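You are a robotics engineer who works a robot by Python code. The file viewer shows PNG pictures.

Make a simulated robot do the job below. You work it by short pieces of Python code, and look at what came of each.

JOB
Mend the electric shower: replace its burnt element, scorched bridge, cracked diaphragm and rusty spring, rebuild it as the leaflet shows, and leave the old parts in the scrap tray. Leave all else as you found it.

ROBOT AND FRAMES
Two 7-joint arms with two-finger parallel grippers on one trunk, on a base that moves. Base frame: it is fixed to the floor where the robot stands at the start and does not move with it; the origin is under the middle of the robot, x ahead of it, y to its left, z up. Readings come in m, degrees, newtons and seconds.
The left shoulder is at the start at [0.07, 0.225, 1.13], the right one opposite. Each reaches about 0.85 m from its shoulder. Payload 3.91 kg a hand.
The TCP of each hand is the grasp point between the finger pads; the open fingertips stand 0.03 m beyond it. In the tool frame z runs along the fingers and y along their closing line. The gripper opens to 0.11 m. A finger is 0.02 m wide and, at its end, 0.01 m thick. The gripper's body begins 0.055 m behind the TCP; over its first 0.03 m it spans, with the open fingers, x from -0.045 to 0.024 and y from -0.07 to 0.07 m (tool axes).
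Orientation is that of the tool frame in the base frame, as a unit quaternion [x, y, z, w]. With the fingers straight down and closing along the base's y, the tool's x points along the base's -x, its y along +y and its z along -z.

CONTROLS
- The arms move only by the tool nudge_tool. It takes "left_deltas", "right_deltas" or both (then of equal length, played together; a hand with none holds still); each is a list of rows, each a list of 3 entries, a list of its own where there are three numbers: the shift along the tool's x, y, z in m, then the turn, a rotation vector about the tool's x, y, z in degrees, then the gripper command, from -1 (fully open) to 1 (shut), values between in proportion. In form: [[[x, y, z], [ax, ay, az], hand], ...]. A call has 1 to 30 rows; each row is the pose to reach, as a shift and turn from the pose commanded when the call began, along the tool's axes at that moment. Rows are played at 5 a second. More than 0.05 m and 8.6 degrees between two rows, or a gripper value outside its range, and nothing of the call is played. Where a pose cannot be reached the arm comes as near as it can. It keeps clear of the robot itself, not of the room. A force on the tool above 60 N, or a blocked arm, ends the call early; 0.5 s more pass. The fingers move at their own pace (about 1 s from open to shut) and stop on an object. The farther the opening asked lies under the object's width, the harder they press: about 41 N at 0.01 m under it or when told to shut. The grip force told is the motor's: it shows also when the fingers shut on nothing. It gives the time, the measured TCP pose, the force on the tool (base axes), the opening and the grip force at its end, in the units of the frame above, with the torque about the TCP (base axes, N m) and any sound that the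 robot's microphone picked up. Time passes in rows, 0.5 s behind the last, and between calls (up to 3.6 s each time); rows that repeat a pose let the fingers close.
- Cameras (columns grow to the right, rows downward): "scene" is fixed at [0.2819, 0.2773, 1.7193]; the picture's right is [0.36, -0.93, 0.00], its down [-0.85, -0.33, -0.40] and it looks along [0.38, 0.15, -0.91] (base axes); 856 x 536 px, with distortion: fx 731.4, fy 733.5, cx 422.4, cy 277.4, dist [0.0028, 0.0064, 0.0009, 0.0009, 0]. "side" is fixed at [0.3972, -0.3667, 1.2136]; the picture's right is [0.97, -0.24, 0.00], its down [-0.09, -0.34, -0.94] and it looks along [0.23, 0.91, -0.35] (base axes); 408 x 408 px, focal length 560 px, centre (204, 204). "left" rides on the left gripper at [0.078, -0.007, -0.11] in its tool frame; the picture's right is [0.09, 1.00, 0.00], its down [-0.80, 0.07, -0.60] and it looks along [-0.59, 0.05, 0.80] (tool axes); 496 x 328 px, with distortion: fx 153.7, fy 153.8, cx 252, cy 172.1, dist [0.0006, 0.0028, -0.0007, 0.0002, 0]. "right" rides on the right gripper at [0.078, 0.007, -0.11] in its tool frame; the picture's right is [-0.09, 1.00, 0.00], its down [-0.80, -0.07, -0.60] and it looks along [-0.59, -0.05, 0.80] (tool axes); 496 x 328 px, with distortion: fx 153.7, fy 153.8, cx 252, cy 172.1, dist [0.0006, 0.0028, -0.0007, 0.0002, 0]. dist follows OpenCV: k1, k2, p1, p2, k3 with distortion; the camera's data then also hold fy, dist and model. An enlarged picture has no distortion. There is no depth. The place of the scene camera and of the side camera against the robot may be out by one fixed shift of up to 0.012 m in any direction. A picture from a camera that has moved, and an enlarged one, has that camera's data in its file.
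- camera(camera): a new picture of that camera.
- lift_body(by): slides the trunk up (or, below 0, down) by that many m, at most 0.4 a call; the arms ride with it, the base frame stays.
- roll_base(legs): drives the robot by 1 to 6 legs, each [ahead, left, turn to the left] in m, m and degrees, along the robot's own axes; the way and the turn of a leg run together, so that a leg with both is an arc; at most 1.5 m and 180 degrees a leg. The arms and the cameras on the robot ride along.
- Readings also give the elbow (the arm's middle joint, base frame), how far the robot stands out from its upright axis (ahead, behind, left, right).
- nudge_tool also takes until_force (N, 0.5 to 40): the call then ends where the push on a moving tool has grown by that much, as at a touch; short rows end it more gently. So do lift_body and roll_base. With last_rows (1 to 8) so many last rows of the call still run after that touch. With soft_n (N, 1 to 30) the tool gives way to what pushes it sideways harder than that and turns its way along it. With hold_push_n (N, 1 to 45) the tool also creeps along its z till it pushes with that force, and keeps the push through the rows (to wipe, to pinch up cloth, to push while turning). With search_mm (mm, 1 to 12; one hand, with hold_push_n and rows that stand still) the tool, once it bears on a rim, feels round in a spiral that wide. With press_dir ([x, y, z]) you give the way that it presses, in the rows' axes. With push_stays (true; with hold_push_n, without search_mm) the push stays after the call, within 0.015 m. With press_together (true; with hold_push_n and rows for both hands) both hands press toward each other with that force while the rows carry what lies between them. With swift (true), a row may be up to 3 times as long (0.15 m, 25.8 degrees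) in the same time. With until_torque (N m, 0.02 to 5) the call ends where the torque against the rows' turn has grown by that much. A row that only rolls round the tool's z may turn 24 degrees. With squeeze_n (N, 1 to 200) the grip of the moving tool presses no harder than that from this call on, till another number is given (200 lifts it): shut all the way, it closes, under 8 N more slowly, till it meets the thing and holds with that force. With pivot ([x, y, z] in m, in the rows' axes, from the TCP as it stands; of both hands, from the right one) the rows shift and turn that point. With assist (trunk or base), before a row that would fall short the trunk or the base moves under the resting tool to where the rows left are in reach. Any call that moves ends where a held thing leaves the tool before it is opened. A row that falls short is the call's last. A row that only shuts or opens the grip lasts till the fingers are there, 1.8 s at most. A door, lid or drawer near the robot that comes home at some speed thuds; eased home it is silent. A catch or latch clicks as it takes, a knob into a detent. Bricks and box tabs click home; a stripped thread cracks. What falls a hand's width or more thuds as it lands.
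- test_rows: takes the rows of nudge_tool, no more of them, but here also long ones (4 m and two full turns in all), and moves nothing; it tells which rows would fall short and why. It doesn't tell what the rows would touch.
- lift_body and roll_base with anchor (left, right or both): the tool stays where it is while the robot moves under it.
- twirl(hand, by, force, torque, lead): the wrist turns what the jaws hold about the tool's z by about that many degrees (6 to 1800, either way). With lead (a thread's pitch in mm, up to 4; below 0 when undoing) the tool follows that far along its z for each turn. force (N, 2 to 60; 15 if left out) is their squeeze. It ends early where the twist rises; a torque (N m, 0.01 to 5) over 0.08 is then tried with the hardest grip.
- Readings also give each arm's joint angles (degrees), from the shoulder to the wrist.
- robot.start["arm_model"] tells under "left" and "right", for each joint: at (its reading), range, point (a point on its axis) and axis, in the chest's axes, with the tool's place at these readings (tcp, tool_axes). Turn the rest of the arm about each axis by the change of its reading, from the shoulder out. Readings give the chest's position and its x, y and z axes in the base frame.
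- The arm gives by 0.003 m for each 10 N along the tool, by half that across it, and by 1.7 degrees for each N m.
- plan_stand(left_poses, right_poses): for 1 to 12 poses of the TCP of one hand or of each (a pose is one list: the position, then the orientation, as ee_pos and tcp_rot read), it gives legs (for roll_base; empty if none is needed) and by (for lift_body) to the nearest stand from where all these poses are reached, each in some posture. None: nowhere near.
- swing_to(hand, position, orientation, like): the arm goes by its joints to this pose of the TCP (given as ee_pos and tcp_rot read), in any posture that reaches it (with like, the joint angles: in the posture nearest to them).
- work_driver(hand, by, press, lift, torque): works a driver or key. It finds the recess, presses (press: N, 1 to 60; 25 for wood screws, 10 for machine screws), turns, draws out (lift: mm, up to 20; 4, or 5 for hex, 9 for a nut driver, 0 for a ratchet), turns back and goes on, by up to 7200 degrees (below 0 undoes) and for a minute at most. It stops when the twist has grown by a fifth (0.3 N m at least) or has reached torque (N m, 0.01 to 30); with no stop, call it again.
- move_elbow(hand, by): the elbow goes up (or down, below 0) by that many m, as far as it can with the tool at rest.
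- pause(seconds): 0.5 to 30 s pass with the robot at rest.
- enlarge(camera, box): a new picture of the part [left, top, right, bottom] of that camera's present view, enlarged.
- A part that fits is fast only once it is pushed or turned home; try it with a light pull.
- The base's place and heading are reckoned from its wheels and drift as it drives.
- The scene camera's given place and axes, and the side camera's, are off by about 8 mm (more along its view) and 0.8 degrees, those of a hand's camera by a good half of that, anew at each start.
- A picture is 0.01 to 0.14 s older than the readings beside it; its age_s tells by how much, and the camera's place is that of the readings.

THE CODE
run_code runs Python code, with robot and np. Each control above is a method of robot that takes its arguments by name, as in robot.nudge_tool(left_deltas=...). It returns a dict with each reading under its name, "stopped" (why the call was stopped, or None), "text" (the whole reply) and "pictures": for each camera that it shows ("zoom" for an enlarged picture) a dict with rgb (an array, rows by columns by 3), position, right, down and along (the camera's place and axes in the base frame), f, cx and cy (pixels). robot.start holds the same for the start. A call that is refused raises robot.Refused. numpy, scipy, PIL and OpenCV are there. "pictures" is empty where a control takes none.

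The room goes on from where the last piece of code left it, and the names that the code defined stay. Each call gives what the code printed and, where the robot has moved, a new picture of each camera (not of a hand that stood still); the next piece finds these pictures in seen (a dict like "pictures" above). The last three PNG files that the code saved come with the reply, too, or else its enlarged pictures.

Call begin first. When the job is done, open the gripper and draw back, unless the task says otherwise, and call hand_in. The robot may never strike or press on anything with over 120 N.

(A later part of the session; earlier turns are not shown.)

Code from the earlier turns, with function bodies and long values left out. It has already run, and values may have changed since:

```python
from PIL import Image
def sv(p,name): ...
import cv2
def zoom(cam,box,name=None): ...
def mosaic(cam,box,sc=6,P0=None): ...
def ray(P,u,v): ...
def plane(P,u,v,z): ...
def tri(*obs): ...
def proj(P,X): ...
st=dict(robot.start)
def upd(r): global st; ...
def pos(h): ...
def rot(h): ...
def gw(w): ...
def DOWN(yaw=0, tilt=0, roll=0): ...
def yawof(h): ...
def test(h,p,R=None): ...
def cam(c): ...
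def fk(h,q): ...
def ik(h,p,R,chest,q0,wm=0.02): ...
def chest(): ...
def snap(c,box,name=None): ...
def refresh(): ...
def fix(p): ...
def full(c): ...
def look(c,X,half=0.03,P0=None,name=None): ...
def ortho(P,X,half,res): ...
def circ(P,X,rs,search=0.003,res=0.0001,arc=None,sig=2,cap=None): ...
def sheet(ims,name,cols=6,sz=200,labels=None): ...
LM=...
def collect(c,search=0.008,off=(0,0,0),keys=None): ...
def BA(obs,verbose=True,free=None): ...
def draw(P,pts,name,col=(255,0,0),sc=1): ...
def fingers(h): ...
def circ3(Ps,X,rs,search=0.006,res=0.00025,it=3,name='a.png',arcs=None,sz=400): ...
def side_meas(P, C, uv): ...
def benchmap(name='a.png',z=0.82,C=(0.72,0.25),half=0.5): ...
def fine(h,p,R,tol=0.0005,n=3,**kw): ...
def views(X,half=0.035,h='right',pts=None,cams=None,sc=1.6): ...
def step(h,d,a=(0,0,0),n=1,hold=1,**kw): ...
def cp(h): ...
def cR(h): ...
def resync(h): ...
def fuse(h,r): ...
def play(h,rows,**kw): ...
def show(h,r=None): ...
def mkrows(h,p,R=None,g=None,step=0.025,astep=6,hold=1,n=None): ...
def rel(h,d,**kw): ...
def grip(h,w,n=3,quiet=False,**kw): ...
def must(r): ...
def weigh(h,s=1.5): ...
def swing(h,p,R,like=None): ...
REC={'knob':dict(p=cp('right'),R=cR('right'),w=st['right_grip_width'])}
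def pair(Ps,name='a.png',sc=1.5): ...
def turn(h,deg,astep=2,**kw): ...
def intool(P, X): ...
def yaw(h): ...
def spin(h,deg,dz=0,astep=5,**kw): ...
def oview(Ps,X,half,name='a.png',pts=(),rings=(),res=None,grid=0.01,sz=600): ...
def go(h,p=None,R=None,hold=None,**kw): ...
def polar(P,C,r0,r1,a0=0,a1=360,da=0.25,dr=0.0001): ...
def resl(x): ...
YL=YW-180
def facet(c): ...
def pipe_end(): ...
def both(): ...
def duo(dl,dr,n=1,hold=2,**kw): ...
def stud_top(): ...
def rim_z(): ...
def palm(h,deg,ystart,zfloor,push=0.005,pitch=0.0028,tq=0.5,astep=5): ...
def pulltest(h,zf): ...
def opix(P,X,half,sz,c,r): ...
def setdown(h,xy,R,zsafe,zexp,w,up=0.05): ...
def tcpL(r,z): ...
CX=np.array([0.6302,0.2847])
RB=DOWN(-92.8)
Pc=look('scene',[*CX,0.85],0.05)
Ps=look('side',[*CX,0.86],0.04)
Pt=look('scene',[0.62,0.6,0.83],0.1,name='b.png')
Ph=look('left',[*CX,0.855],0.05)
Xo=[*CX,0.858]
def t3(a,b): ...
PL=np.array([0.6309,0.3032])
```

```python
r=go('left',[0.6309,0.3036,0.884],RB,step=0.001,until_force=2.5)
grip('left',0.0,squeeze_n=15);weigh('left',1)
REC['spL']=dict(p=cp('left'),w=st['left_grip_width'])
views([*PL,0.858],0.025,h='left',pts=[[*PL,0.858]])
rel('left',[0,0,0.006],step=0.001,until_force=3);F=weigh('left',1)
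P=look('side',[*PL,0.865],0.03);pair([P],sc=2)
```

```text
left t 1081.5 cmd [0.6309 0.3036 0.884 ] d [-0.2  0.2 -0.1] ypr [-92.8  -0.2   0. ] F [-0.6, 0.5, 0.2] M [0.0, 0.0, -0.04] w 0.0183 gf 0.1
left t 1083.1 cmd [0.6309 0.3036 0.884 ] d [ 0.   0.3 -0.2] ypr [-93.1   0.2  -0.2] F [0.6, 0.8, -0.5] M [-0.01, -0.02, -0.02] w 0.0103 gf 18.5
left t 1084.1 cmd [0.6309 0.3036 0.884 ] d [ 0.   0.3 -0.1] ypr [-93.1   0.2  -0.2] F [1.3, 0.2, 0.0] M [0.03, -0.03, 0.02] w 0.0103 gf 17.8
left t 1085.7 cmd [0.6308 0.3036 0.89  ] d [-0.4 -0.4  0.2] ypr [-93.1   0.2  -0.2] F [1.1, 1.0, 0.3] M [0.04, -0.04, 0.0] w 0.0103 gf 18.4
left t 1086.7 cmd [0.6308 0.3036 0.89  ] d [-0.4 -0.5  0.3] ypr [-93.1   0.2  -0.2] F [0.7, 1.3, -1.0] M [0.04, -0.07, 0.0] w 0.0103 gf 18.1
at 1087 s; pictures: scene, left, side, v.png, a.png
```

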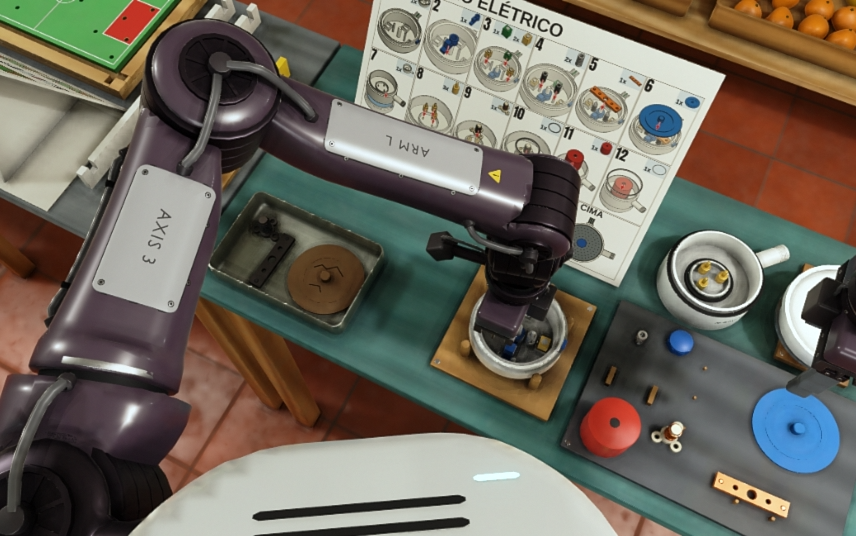

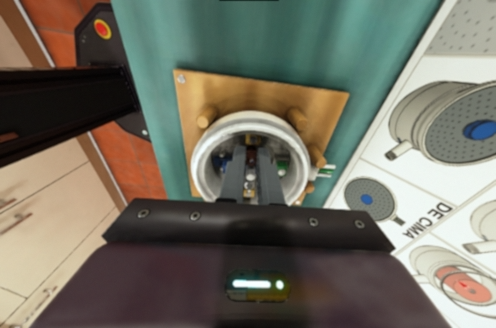

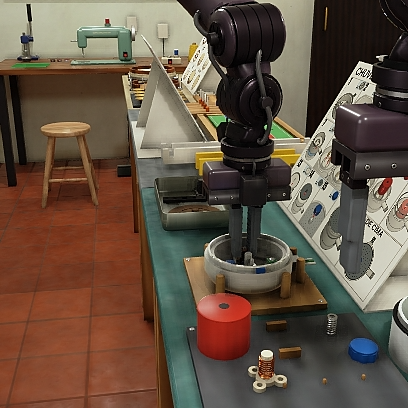

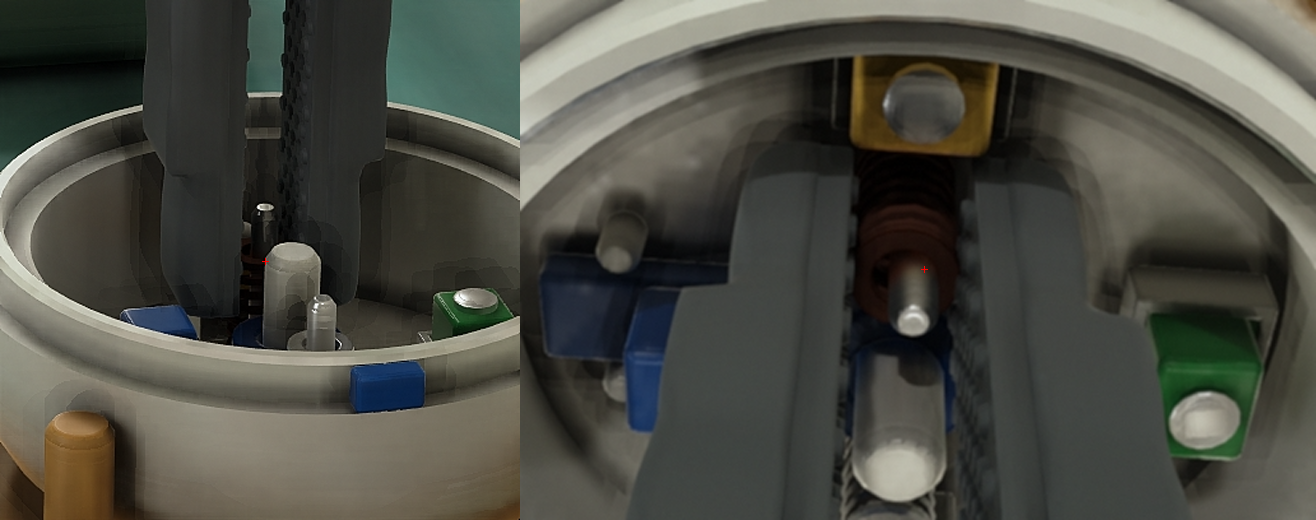

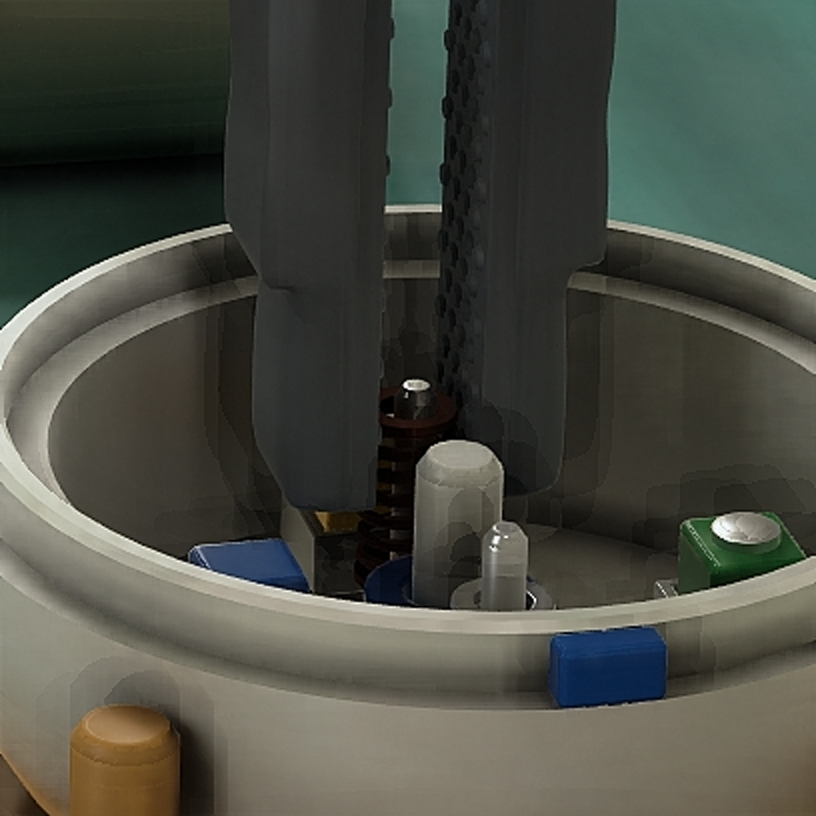

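```python
must(rel('left',[0,0,0.03],step=0.0012,until_force=3));must(rel('left',[0,0,0.04],step=0.008))
P=look('side',[*PL,0.89],0.06);pair([P],sc=2)
setdown('left',[0.606,0.660],DOWN(YL),0.96,0.870,0.024,up=0.1)
must(go('left',[0.60,0.47,1.0],DOWN(YL),quiet=True))
Pt=look('scene',[0.62,0.6,0.83],0.1,name='b.png')
```

```text
left t 1092.3 cmd [0.6307 0.3037 0.9199] d [-0.4  0.8 -0.7] ypr [-93.1   0.1  -0.2] F [-0.2, -0.5, -0.5] M [-0.05, 0.0, -0.02] w 0.0103 gf 17.9
left t 1094.0 cmd [0.6304 0.3039 0.9597] d [-0.9  0.8 -0.6] ypr [-93.1   0.1  -0.2] F [0.4, -0.5, 0.1] M [0.01, -0.01, 0.02] w 0.0103 gf 18.5
left t 1106.8 cmd [0.6059 0.6601 0.8677] d [-1.5 -0.7 -0. ] ypr [-94.5  -0.2   0.2] F [0.0, -0.2, 0.6] M [0.03, -0.01, 0.0] w 0.0103 gf 18.3
   > stopped in row 17 (left hand): the force on the tool changed by as much as was asked; the commanded pose now lies on the row's line, as far along as the tool got
left t 1108.0 cmd [0.6058 0.6599 0.8672] d [-0.  -0.3  0.1] ypr [-94.5   0.    0. ] F [-1.0, 0.2, 2.3] M [0.01, 0.03, 0.0] w 0.0103 gf 18.1
at 1115 s; pictures: scene, left, side, a.png, b.png
```

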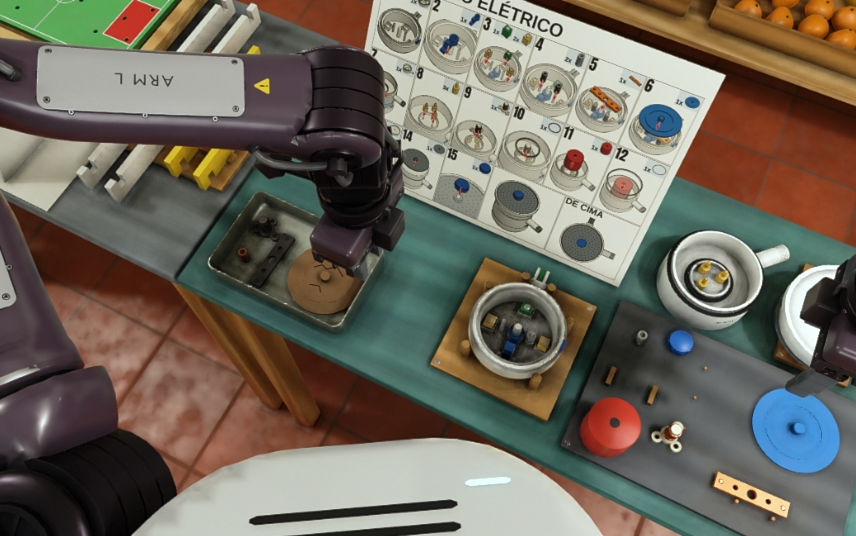

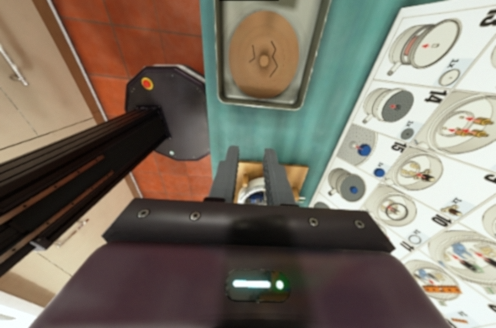

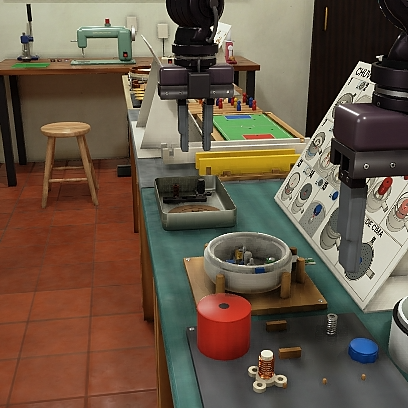

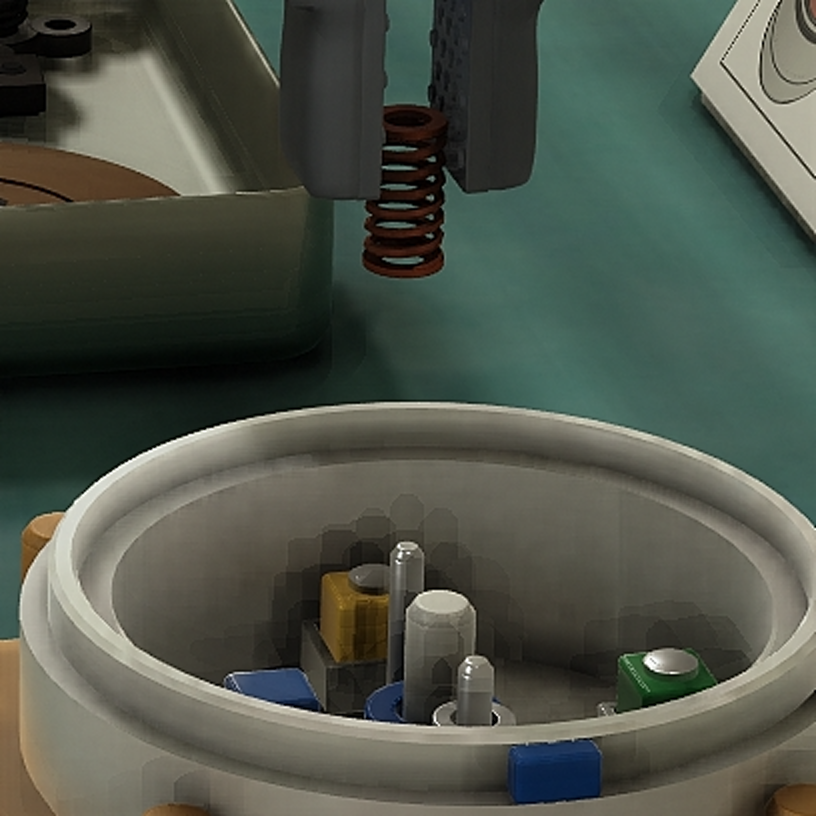

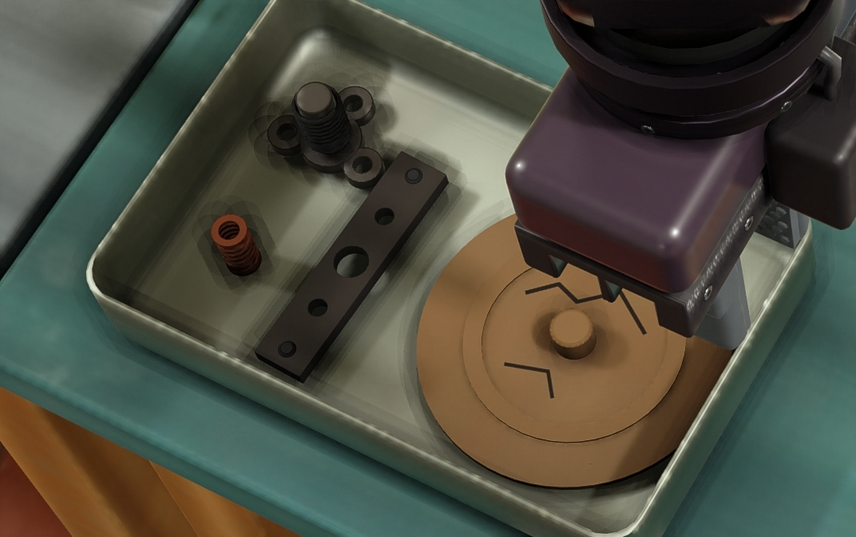

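```python
must(go('left',[0.56,0.56,1.04],DOWN(YL),quiet=True))
SN=LM['sp'][0].copy();RR=DOWN(87.2)
Pc=look('scene',SN,0.02);Ps=look('side',SN,0.02)
must(go('right',[*SN[:2],0.97],RR,w=0.024,quiet=True))
must(go('right',[*SN[:2],0.90],RR,step=0.01))
Ph=look('right',SN,0.02)
X=circ3([Ph,Pc,Ps],SN,[0.0055,0.0057],search=0.003,res=0.0001,name='b.png',sz=300)
must(go('right',[*X[:2],0.8762],RR,step=0.002,until_force=2.5))
views(X,0.025)
```

```text
right t 1121.8 cmd [0.6848 0.1372 0.9   ] d [ 1.  -0.4 -0.1] ypr [87.2  0.2 -0. ] F [-0.3, 0.5, -0.3] M [0.01, 0.0, -0.02] w 0.0235 gf 0.0
[0.682  0.1384 0.8528] [1.8 1.5 1.5] [(np.float64(0.0057), np.float64(0.08)), (np.float64(0.0057), np.float64(1.21)), (np.float64(0.0057), np.float64(0.38))]
right t 1124.6 cmd [0.682  0.1384 0.8759] d [ 0.  -0.  -1.4] ypr [87.2  0.2 -0. ] F [0.2, -0.6, 0.5] M [0.0, 0.02, 0.0] w 0.0235 gf 0.0
at 1125 s; pictures: scene, right, left, side, b.png, v.png
```

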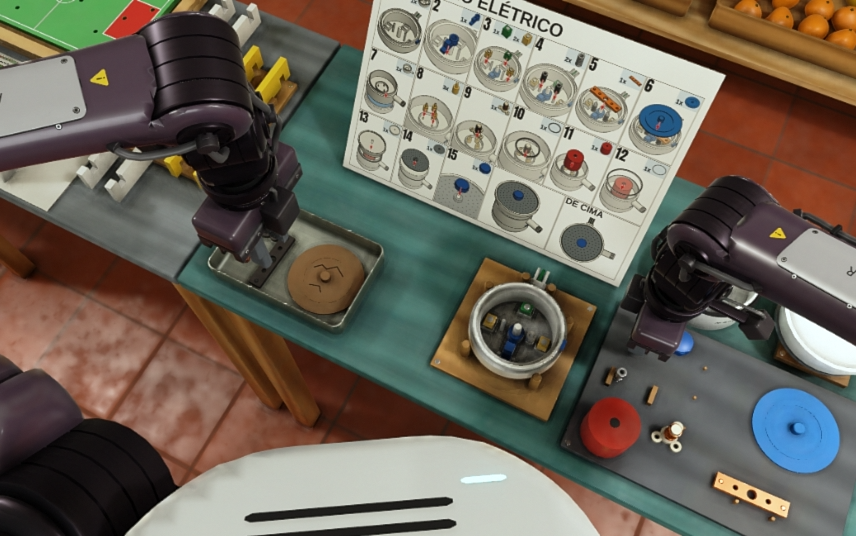

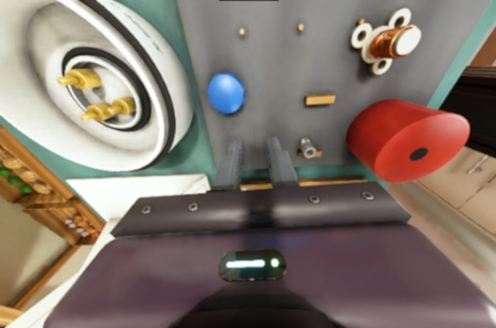

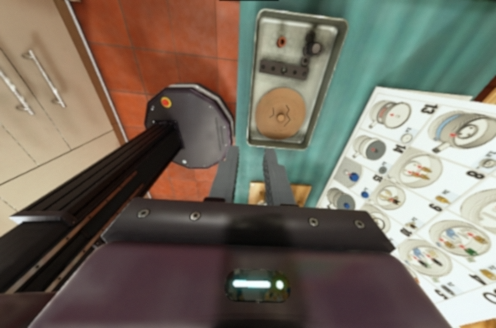

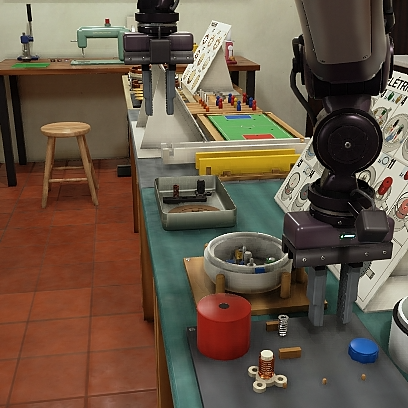

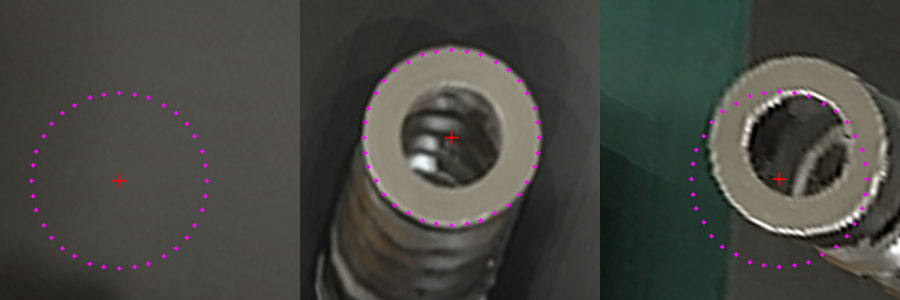

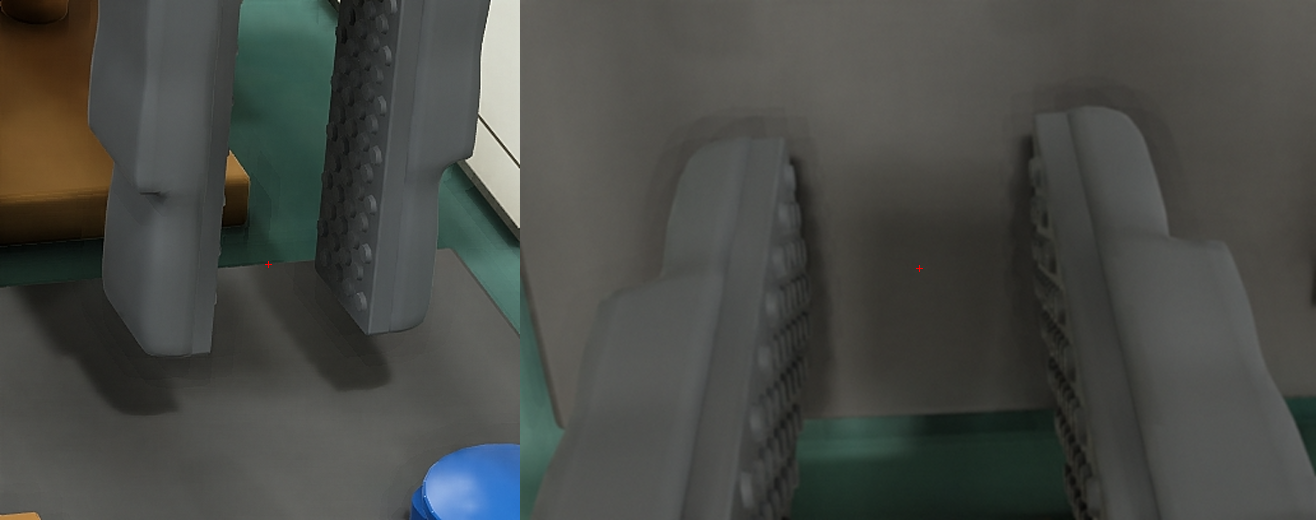

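```python
must(go('right',[0.682,0.138,0.94],RR,step=0.01))
must(go('right',[0.66,0.06,0.98],RR,quiet=True))
Pc=look('scene',[0.635,0.14,0.845],0.05,name='a.png');Ps=look('side',[0.635,0.14,0.845],0.04);pair([Ps],'b.png',2)
X0=plane(full('scene'),622,372,0.851);print(X0)
X=circ3([Pc,Ps],X0,[0.0055,0.0057],search=0.007,res=0.0001,name='c.png',sz=300)
```

```text
right t 1126.7 cmd [0.6821 0.1376 0.9403] d [ 0.3 -1.6  1.4] ypr [87.2  0.2 -0. ] F [-0.8, 0.4, 0.2] M [0.01, -0.01, 0.0] w 0.0235 gf 0.1
[0.6279 0.1487 0.851 ]
[0.6283 0.1485 0.8505] [0. 0.] [(np.float64(0.0057), np.float64(1.25)), (np.float64(0.0057), np.float64(1.31))]
at 1129 s; pictures: scene, right, side, a.png, b.png, c.png
```

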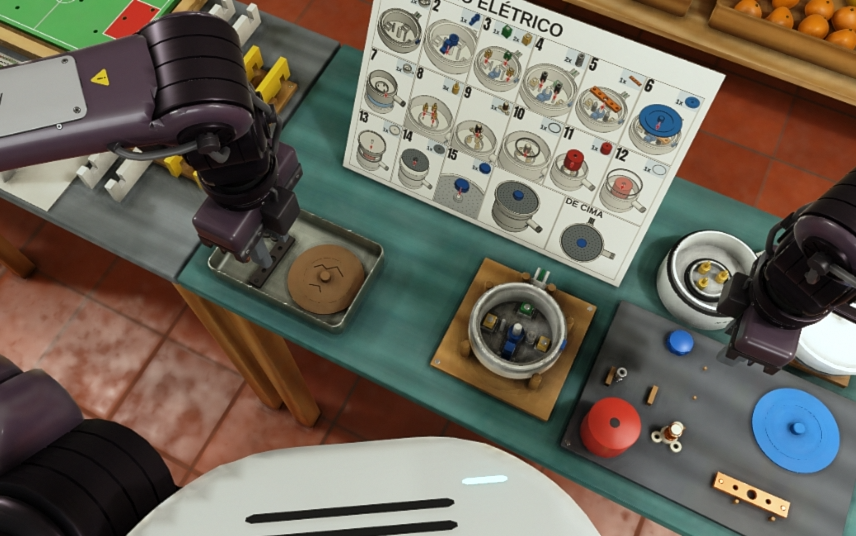

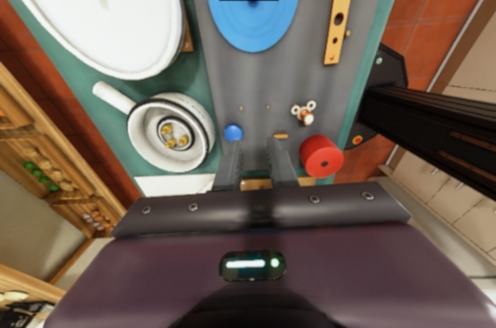

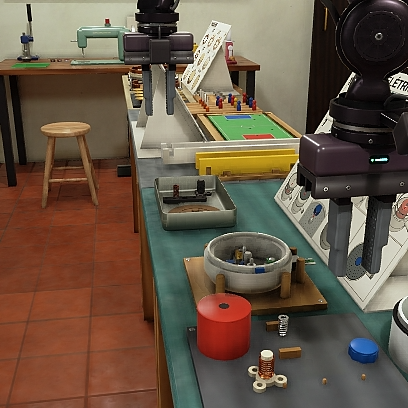

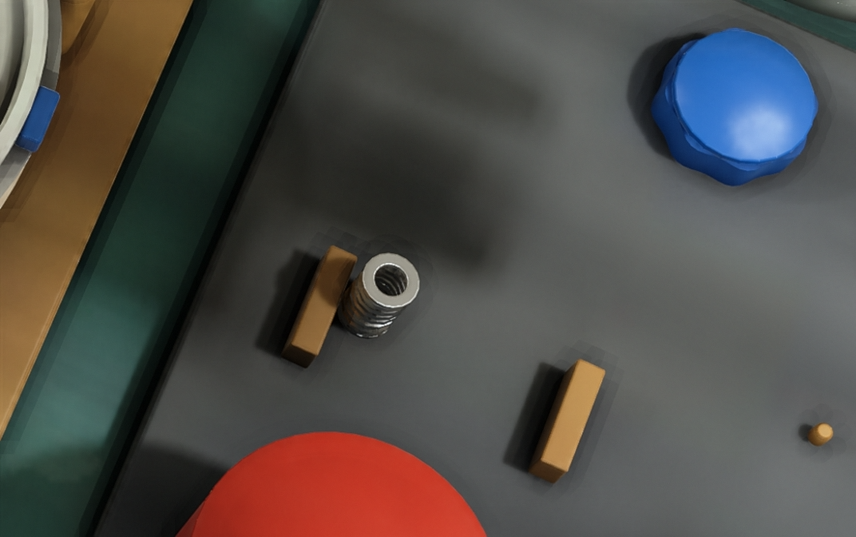

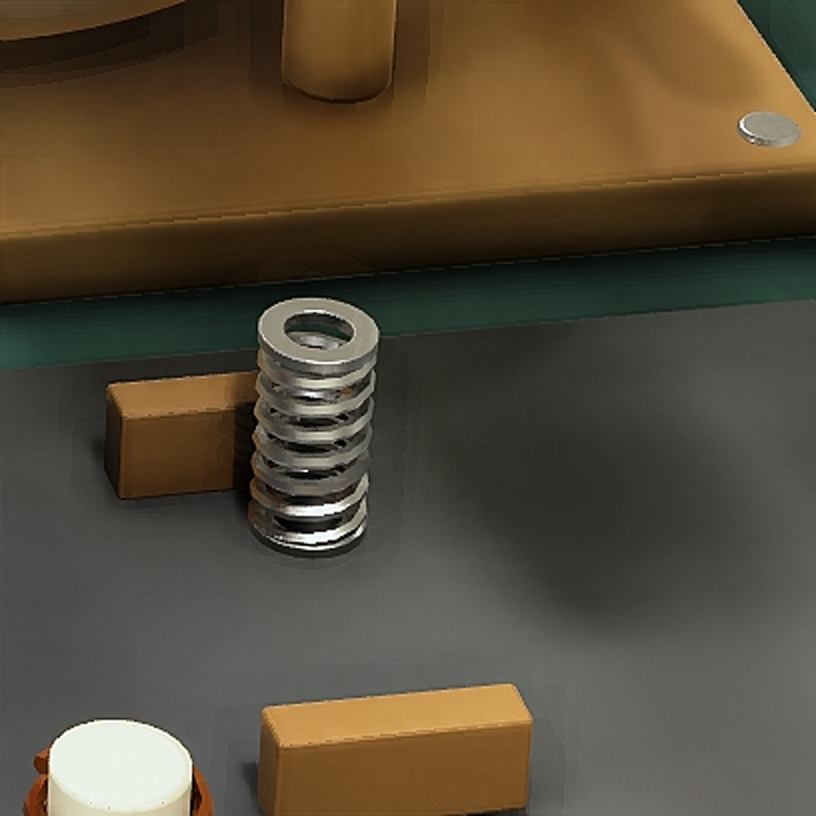

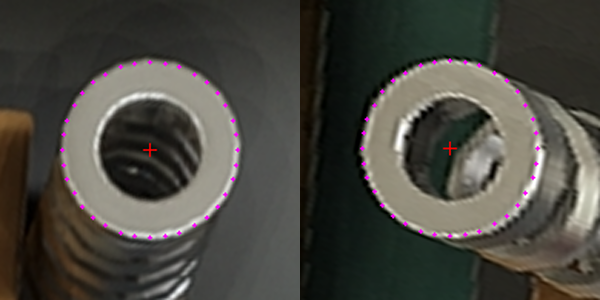

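```python
SN=X.copy()
must(go('right',[*SN[:2],0.96],RR,w=0.024,quiet=True))
must(go('right',[*SN[:2],0.90],RR,step=0.01))
Ph=look('right',SN,0.02)
C,r_,s,vis=circ(Ph,SN,[0.0055,0.0057],0.004);print(C,s)
assert s>0.5
must(go('right',[*((SN[:2]+C[:2])/2),0.8762],RR,step=0.002,until_force=2.5))
views(SN,0.025)
```

```text
right t 1132.3 cmd [0.6283 0.1481 0.8999] d [-0.  -1.6 -0.5] ypr [87.2 -0.1  0.2] F [-0.1, 0.2, 0.5] M [0.0, 0.07, -0.01] w 0.0235 gf 0.1
[0.6281 0.147  0.8505] 0.875400916780832
right t 1135.1 cmd [0.628  0.1476 0.8762] d [-0.7 -0.4  0. ] ypr [87.2 -0.1 -0.2] F [0.1, 0.8, 0.2] M [0.01, -0.02, -0.01] w 0.0235 gf 0.0
at 1135 s; pictures: scene, right, side, v.png
```

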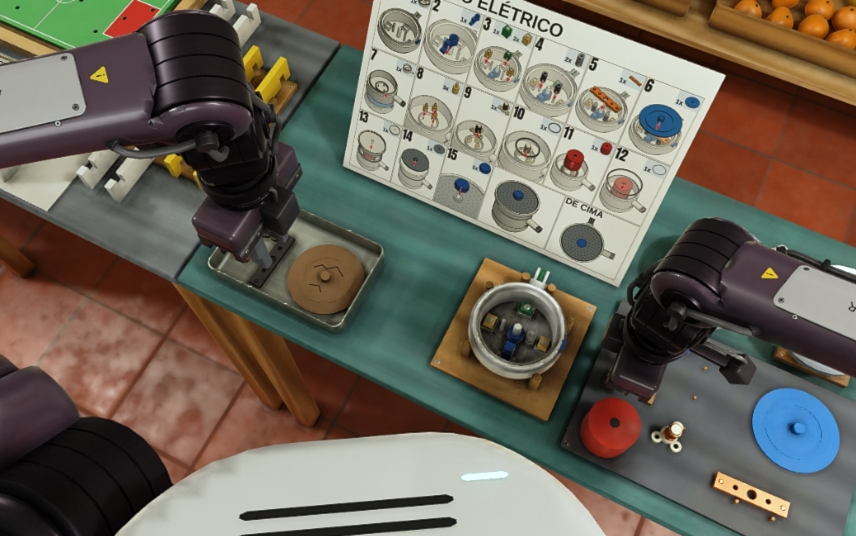

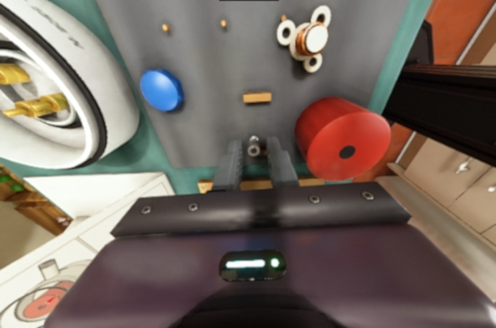

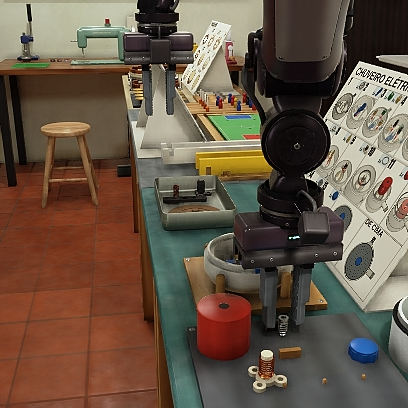

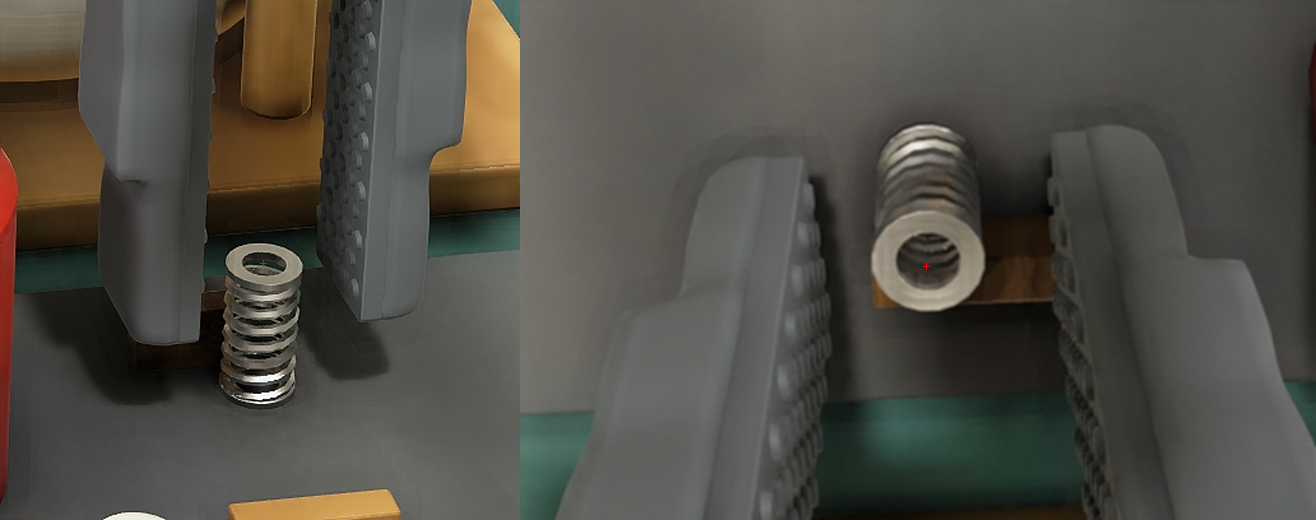

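```python
rel('right',[0.0005,0.0003,0],quiet=True)
grip('right',0.0,squeeze_n=15);weigh('right',1)
Ps=look('side',SN,0.02);Ph=look('right',SN,0.02)
C1=circ(Ps,SN,[0.0033],0.003);C2=circ(Ph,SN,[0.0033],0.003);print(C1[:3],C2[:3],cp('right'))
REC['spR']=dict(p=cp('right'),C=C2[0],tool=intool(Ph,C2[0]));print(REC['spR'])
must(rel('right',[0,0,0.03],step=0.004));must(rel('right',[0,0,0.05],quiet=True))
Pc=look('scene',[*CX,0.86],0.03);Ps=look('side',[*CX,0.86],0.03)
PINL=circ3([Pc,Ps],[0.6309,0.3036,0.8685],[0.0012,0.0014],search=0.002,res=0.00005,name='b.png',sz=300)
must(go('right',[*PINL[:2],0.955],RR,quiet=True))
must(go('right',[*PINL[:2],0.921],RR,step=0.005))
views([*PINL[:2],0.872],0.02,pts=[PINL])
```

```text
right t 1137.5 cmd [0.6282 0.1477 0.8761] d [-0.4 -0.2  0. ] ypr [87.2 -0.1  0.1] F [0.4, 0.2, 0.3] M [-0.01, 0.03, -0.02] w 0.0103 gf 13.7
right t 1138.5 cmd [0.6282 0.1477 0.8761] d [-0.4 -0.2  0. ] ypr [87.2 -0.2  0.2] F [-0.5, 0.2, 0.7] M [0.0, -0.01, 0.01] w 0.0103 gf 13.6
(array([0.6281, 0.1496, 0.8505]), np.float64(0.0033), np.float64(0.640066430728047)) (array([0.628 , 0.1478, 0.8505]), np.float64(0.0033), np.float64(0.7711109232614268)) [0.6282 0.1477 0.8761]
{'p': array([0.6282, 0.1477, 0.8761]), 'C': array([0.628 , 0.1478, 0.8505]), 'tool': array([-0.0001,  0.0008,  0.0257])}
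right t 1140.4 cmd [0.6285 0.1473 0.906 ] d [ 1.1 -1.3 -0.6] ypr [87.2 -0.2  0.2] F [0.6, 1.0, 0.9] M [0.03, 0.01, 0.0] w 0.0103 gf 13.9
[0.6308 0.3046 0.8687] [0.1 0.1] [(np.float64(0.0014), np.float64(0.39)), (np.float64(0.0014), np.float64(0.67))]
right t 1145.9 cmd [0.6306 0.305  0.9207] d [-0.8  1.  -1. ] ypr [87.2 -0.1 -0.2] F [-0.1, -1.3, 0.3] M [0.01, 0.0, 0.01] w 0.0103 gf 13.0
at 1146 s; pictures: scene, right, side, b.png, v.png
```

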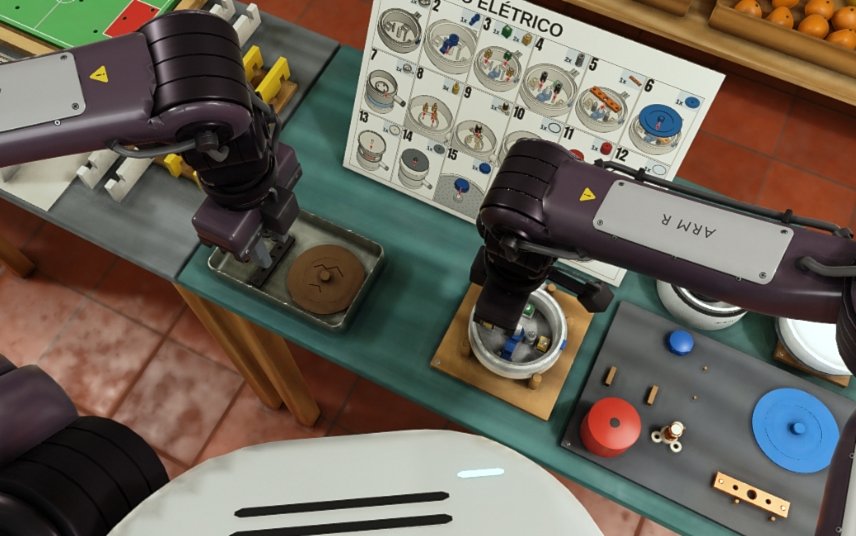

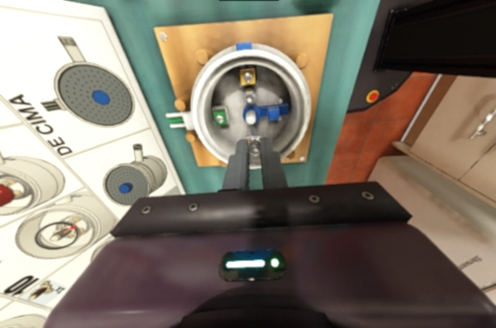

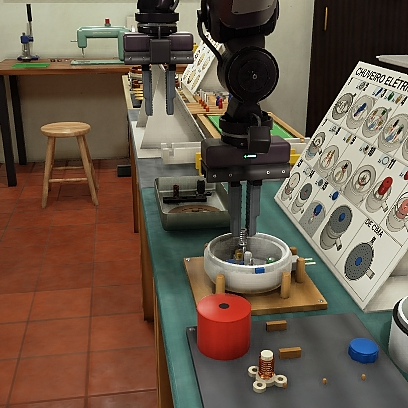

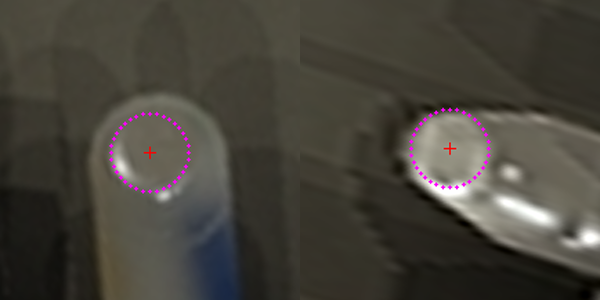

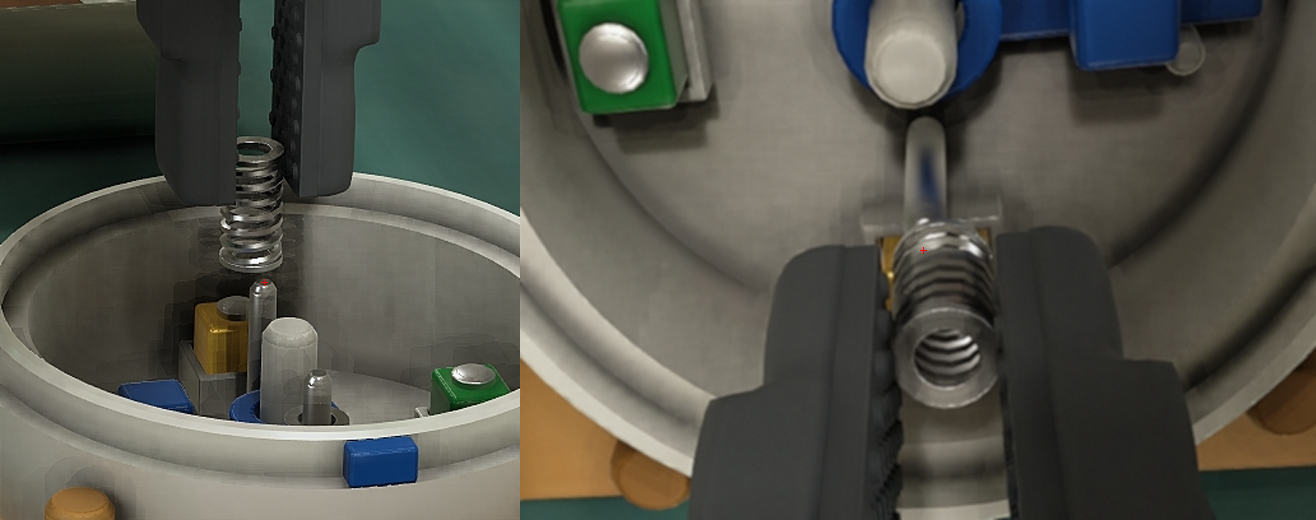

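```python
CAMP={'right':np.array([0.078,0.007,-0.11]),'left':np.array([0.078,-0.007,-0.11])}
CAMB={'right':np.array([[-0.0899,0.996,0],[-0.7998,-0.0721,-0.5958],[-0.5934,-0.0536,0.8031]]).T,'left':np.array([[0.0899,0.996,0],[-0.7998,0.0721,-0.5958],[-0.5934,0.0536,0.8031]]).T}
def repose(P,h='right'):
    B=cR(h).as_matrix()@CAMB[h]
    P['raw']=dict(position=cp(h)+cR(h).apply(CAMP[h]),right=B[:,0],down=B[:,1],along=B[:,2]);return fix(P)
def hlook(X,half,h='right'): return repose(look(h,X,half),h)
def spring_err():
    P=hlook([0.6305,0.29,0.872],0.022)
    a=circ(P,[*CX,0.8685],[0.0036,0.0038,0.004],0.004);b=circ(P,cp('right')-[0,0,0.0256],[0.0031,0.0033],0.003)
    sheet([a[3],b[3]],'b.png',2,300)
    pin=a[0][:2]+0.0192*np.array([np.cos(np.radians(87.2)),np.sin(np.radians(87.2))])
    print('post',a[0],round(a[2],2),'spring',b[0],round(b[2],2),'err',(pin-b[0][:2])*1e3);return pin-b[0][:2]
e=spring_err()
rel('right',[*e,0],hold=2);e=spring_err()
views([*PINL[:2],0.872],0.02,pts=[PINL])
```

```text
post [0.6313 0.2842 0.8685] 0.61 spring [0.6296 0.3054 0.8951] 0.71 err [ 2.6567 -1.9851]
right t 1146.6 cmd [0.6331 0.3031 0.9205] d [-0.4  0.5 -0.8] ypr [87.4 -0.1 -0.2] F [0.1, 0.1, 0.3] M [0.0, -0.02, -0.01] w 0.0103 gf 14.2
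post [0.6289 0.2846 0.8685] 0.61 spring [0.6321 0.3035 0.8949] 0.72 err [-2.2924  0.2754]
at 1147 s; pictures: scene, right, side, b.png, v.png
```

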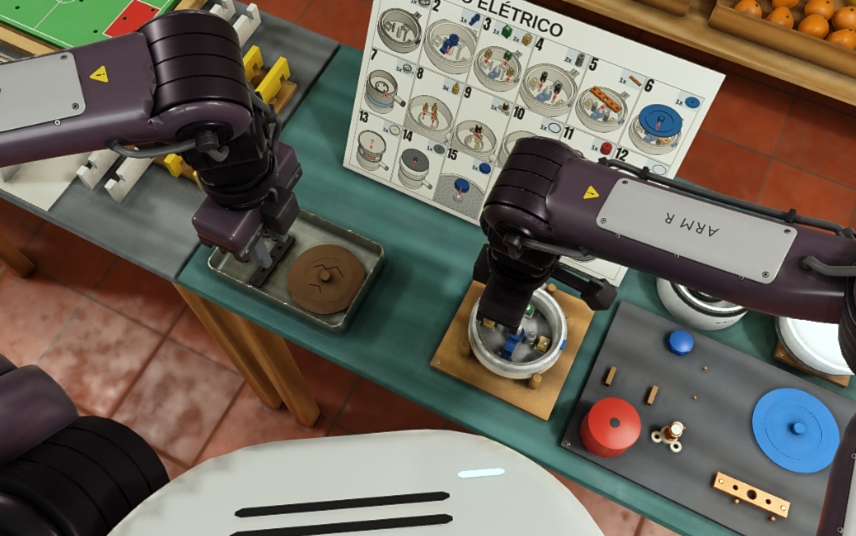

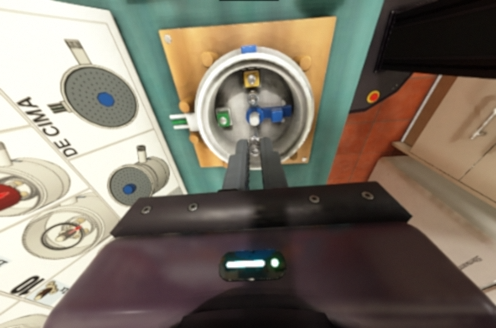

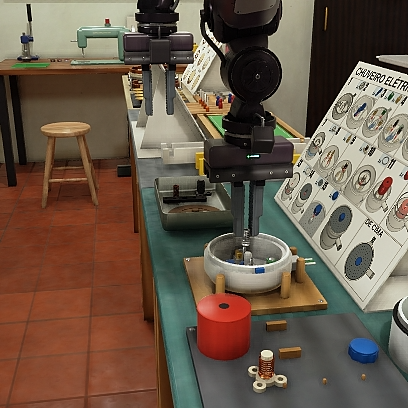

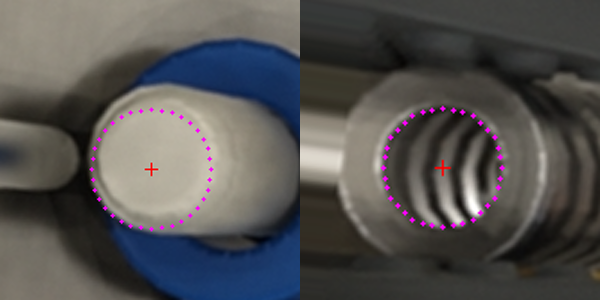

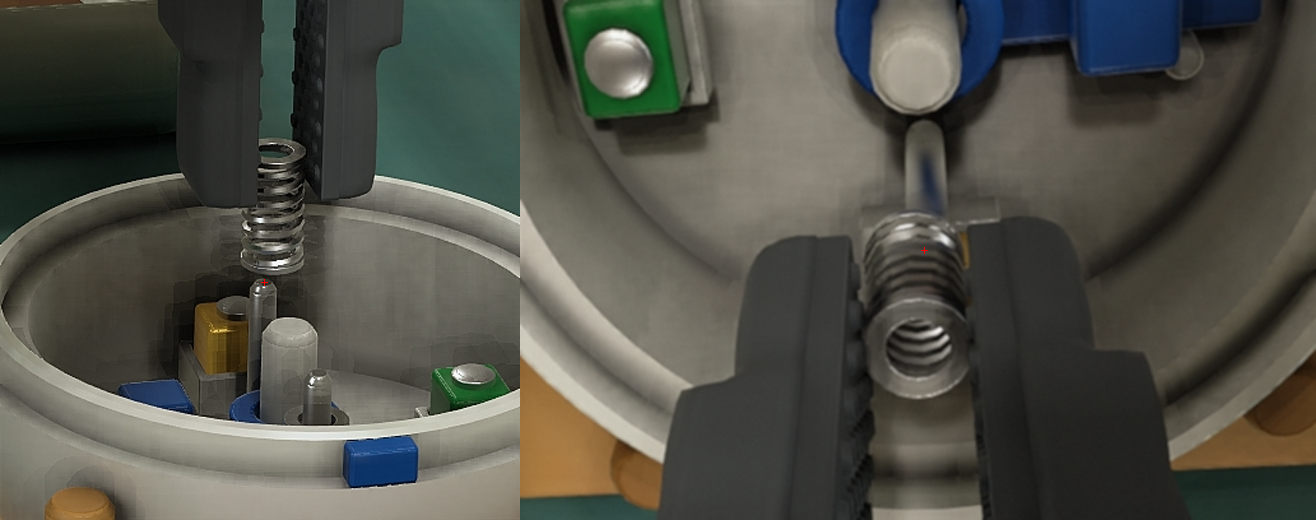

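```python
def spring_err():
    P=hlook([0.6305,0.29,0.872],0.022)
    a=circ(P,[*CX,0.8685],[0.0041,0.0043],0.004);b=circ(P,cp('right')-[0,0,0.0256],[0.0031,0.0033],0.003)
    sheet([a[3],b[3]],'b.png',2,300)
    pin=a[0][:2]+0.0192*np.array([np.cos(np.radians(87.2)),np.sin(np.radians(87.2))])
    print('post',a[0],round(a[2],2),'spring',b[0],round(b[2],2),'err',(pin-b[0][:2])*1e3);return pin-b[0][:2]
rel('right',[-0.0012,0.0002,-0.0015],hold=3);e=spring_err()
views([*PINL[:2],0.872],0.02,pts=[PINL])
```

```text
right t 1147.5 cmd [0.6318 0.3035 0.9192] d [-0.7  0.9  1. ] ypr [87.4 -0.1 -0.2] F [-0.4, 0.0, 0.3] M [0.02, -0.02, 0.02] w 0.0103 gf 13.8
post [0.6306 0.2838 0.8685] 0.74 spring [0.6308 0.3039 0.8936] 0.73 err [ 0.7736 -0.9443]
at 1148 s; pictures: scene, side, b.png, v.png
```

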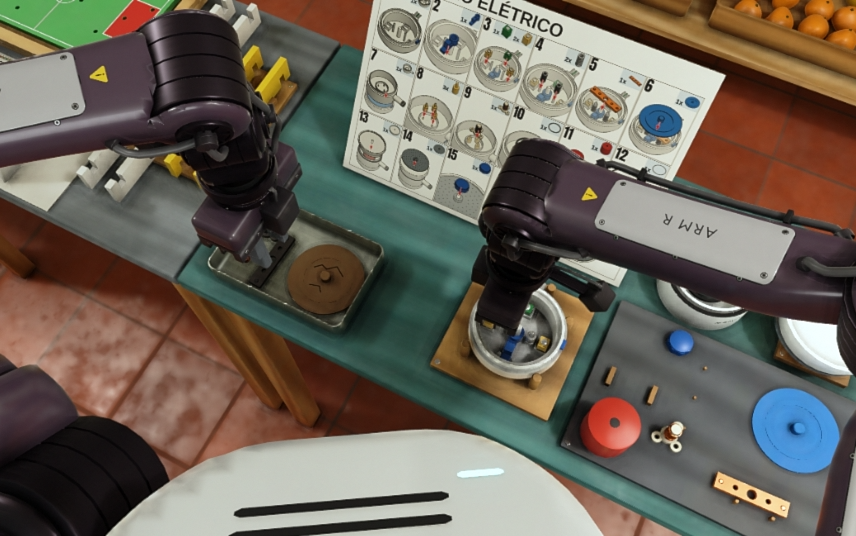

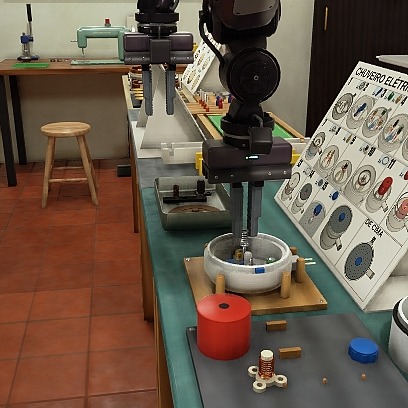

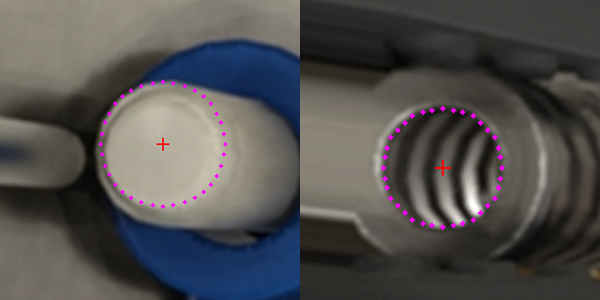

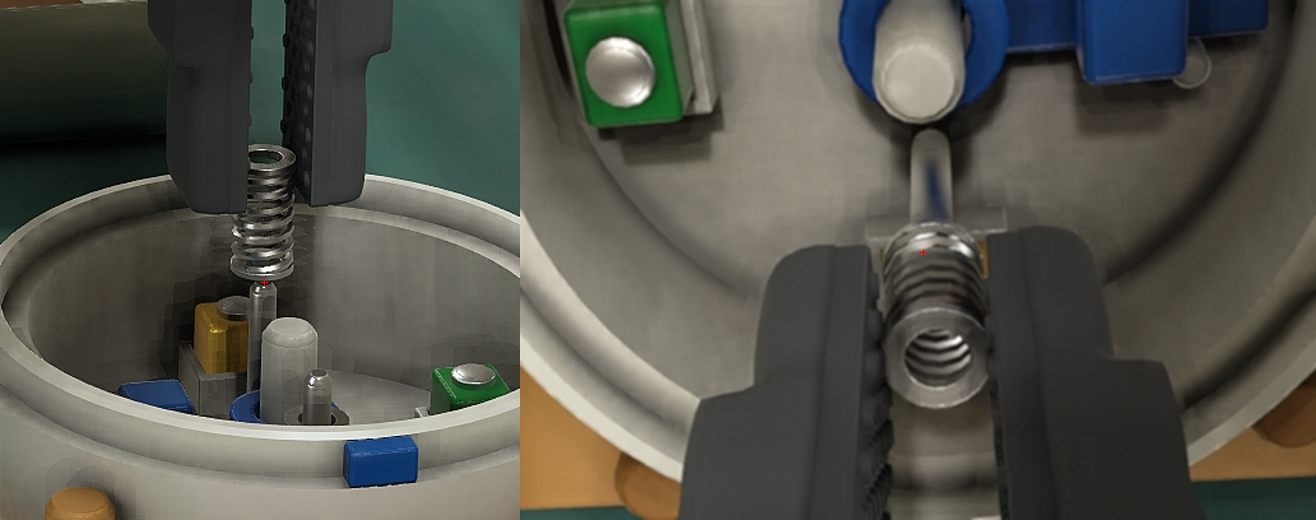

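```python
r=rel('right',[0,-0.0004,-0.009],step=0.0008,until_force=2)
views([*PINL[:2],0.868],0.02,pts=[PINL])
if not r['stopped']:
    r=go('right',[*cp('right')[:2],0.8815],step=0.0012,until_force=2.2);weigh('right',1)
    P=look('side',[*PINL[:2],0.86],0.02);Q=look('right',[*PINL[:2],0.86],0.02)
    Image.fromarray(np.hstack([cv2.resize(P['rgb'],(520,520)),cv2.resize(Q['rgb'],(796,520))])).save('a.png')
```

```text
right t 1150.3 cmd [0.6317 0.3032 0.9104] d [-0.5  0.2  0.6] ypr [87.4 -0.1 -0.2] F [-0.3, 0.2, 0.1] M [0.01, 0.04, -0.04] w 0.0103 gf 13.8
right t 1155.6 cmd [0.6317 0.3032 0.8863] d [0.8 0.1 0. ] ypr [87.4 -0.1 -0.2] F [-0.1, 0.3, 0.6] M [0.02, 0.0, -0.01] w 0.0103 gf 13.6
   > stopped in row 24 (right hand): the force on the tool changed by as much as was asked; the commanded pose now lies on the row's line, as far along as the tool got
right t 1156.6 cmd [0.6317 0.3032 0.8863] d [0.8 0.  0.1] ypr [87.4 -0.2 -0.3] F [-0.2, -0.2, 0.3] M [0.02, -0.05, 0.01] w 0.0103 gf 13.3
at 1157 s; pictures: scene, right, side, v.png, a.png
```

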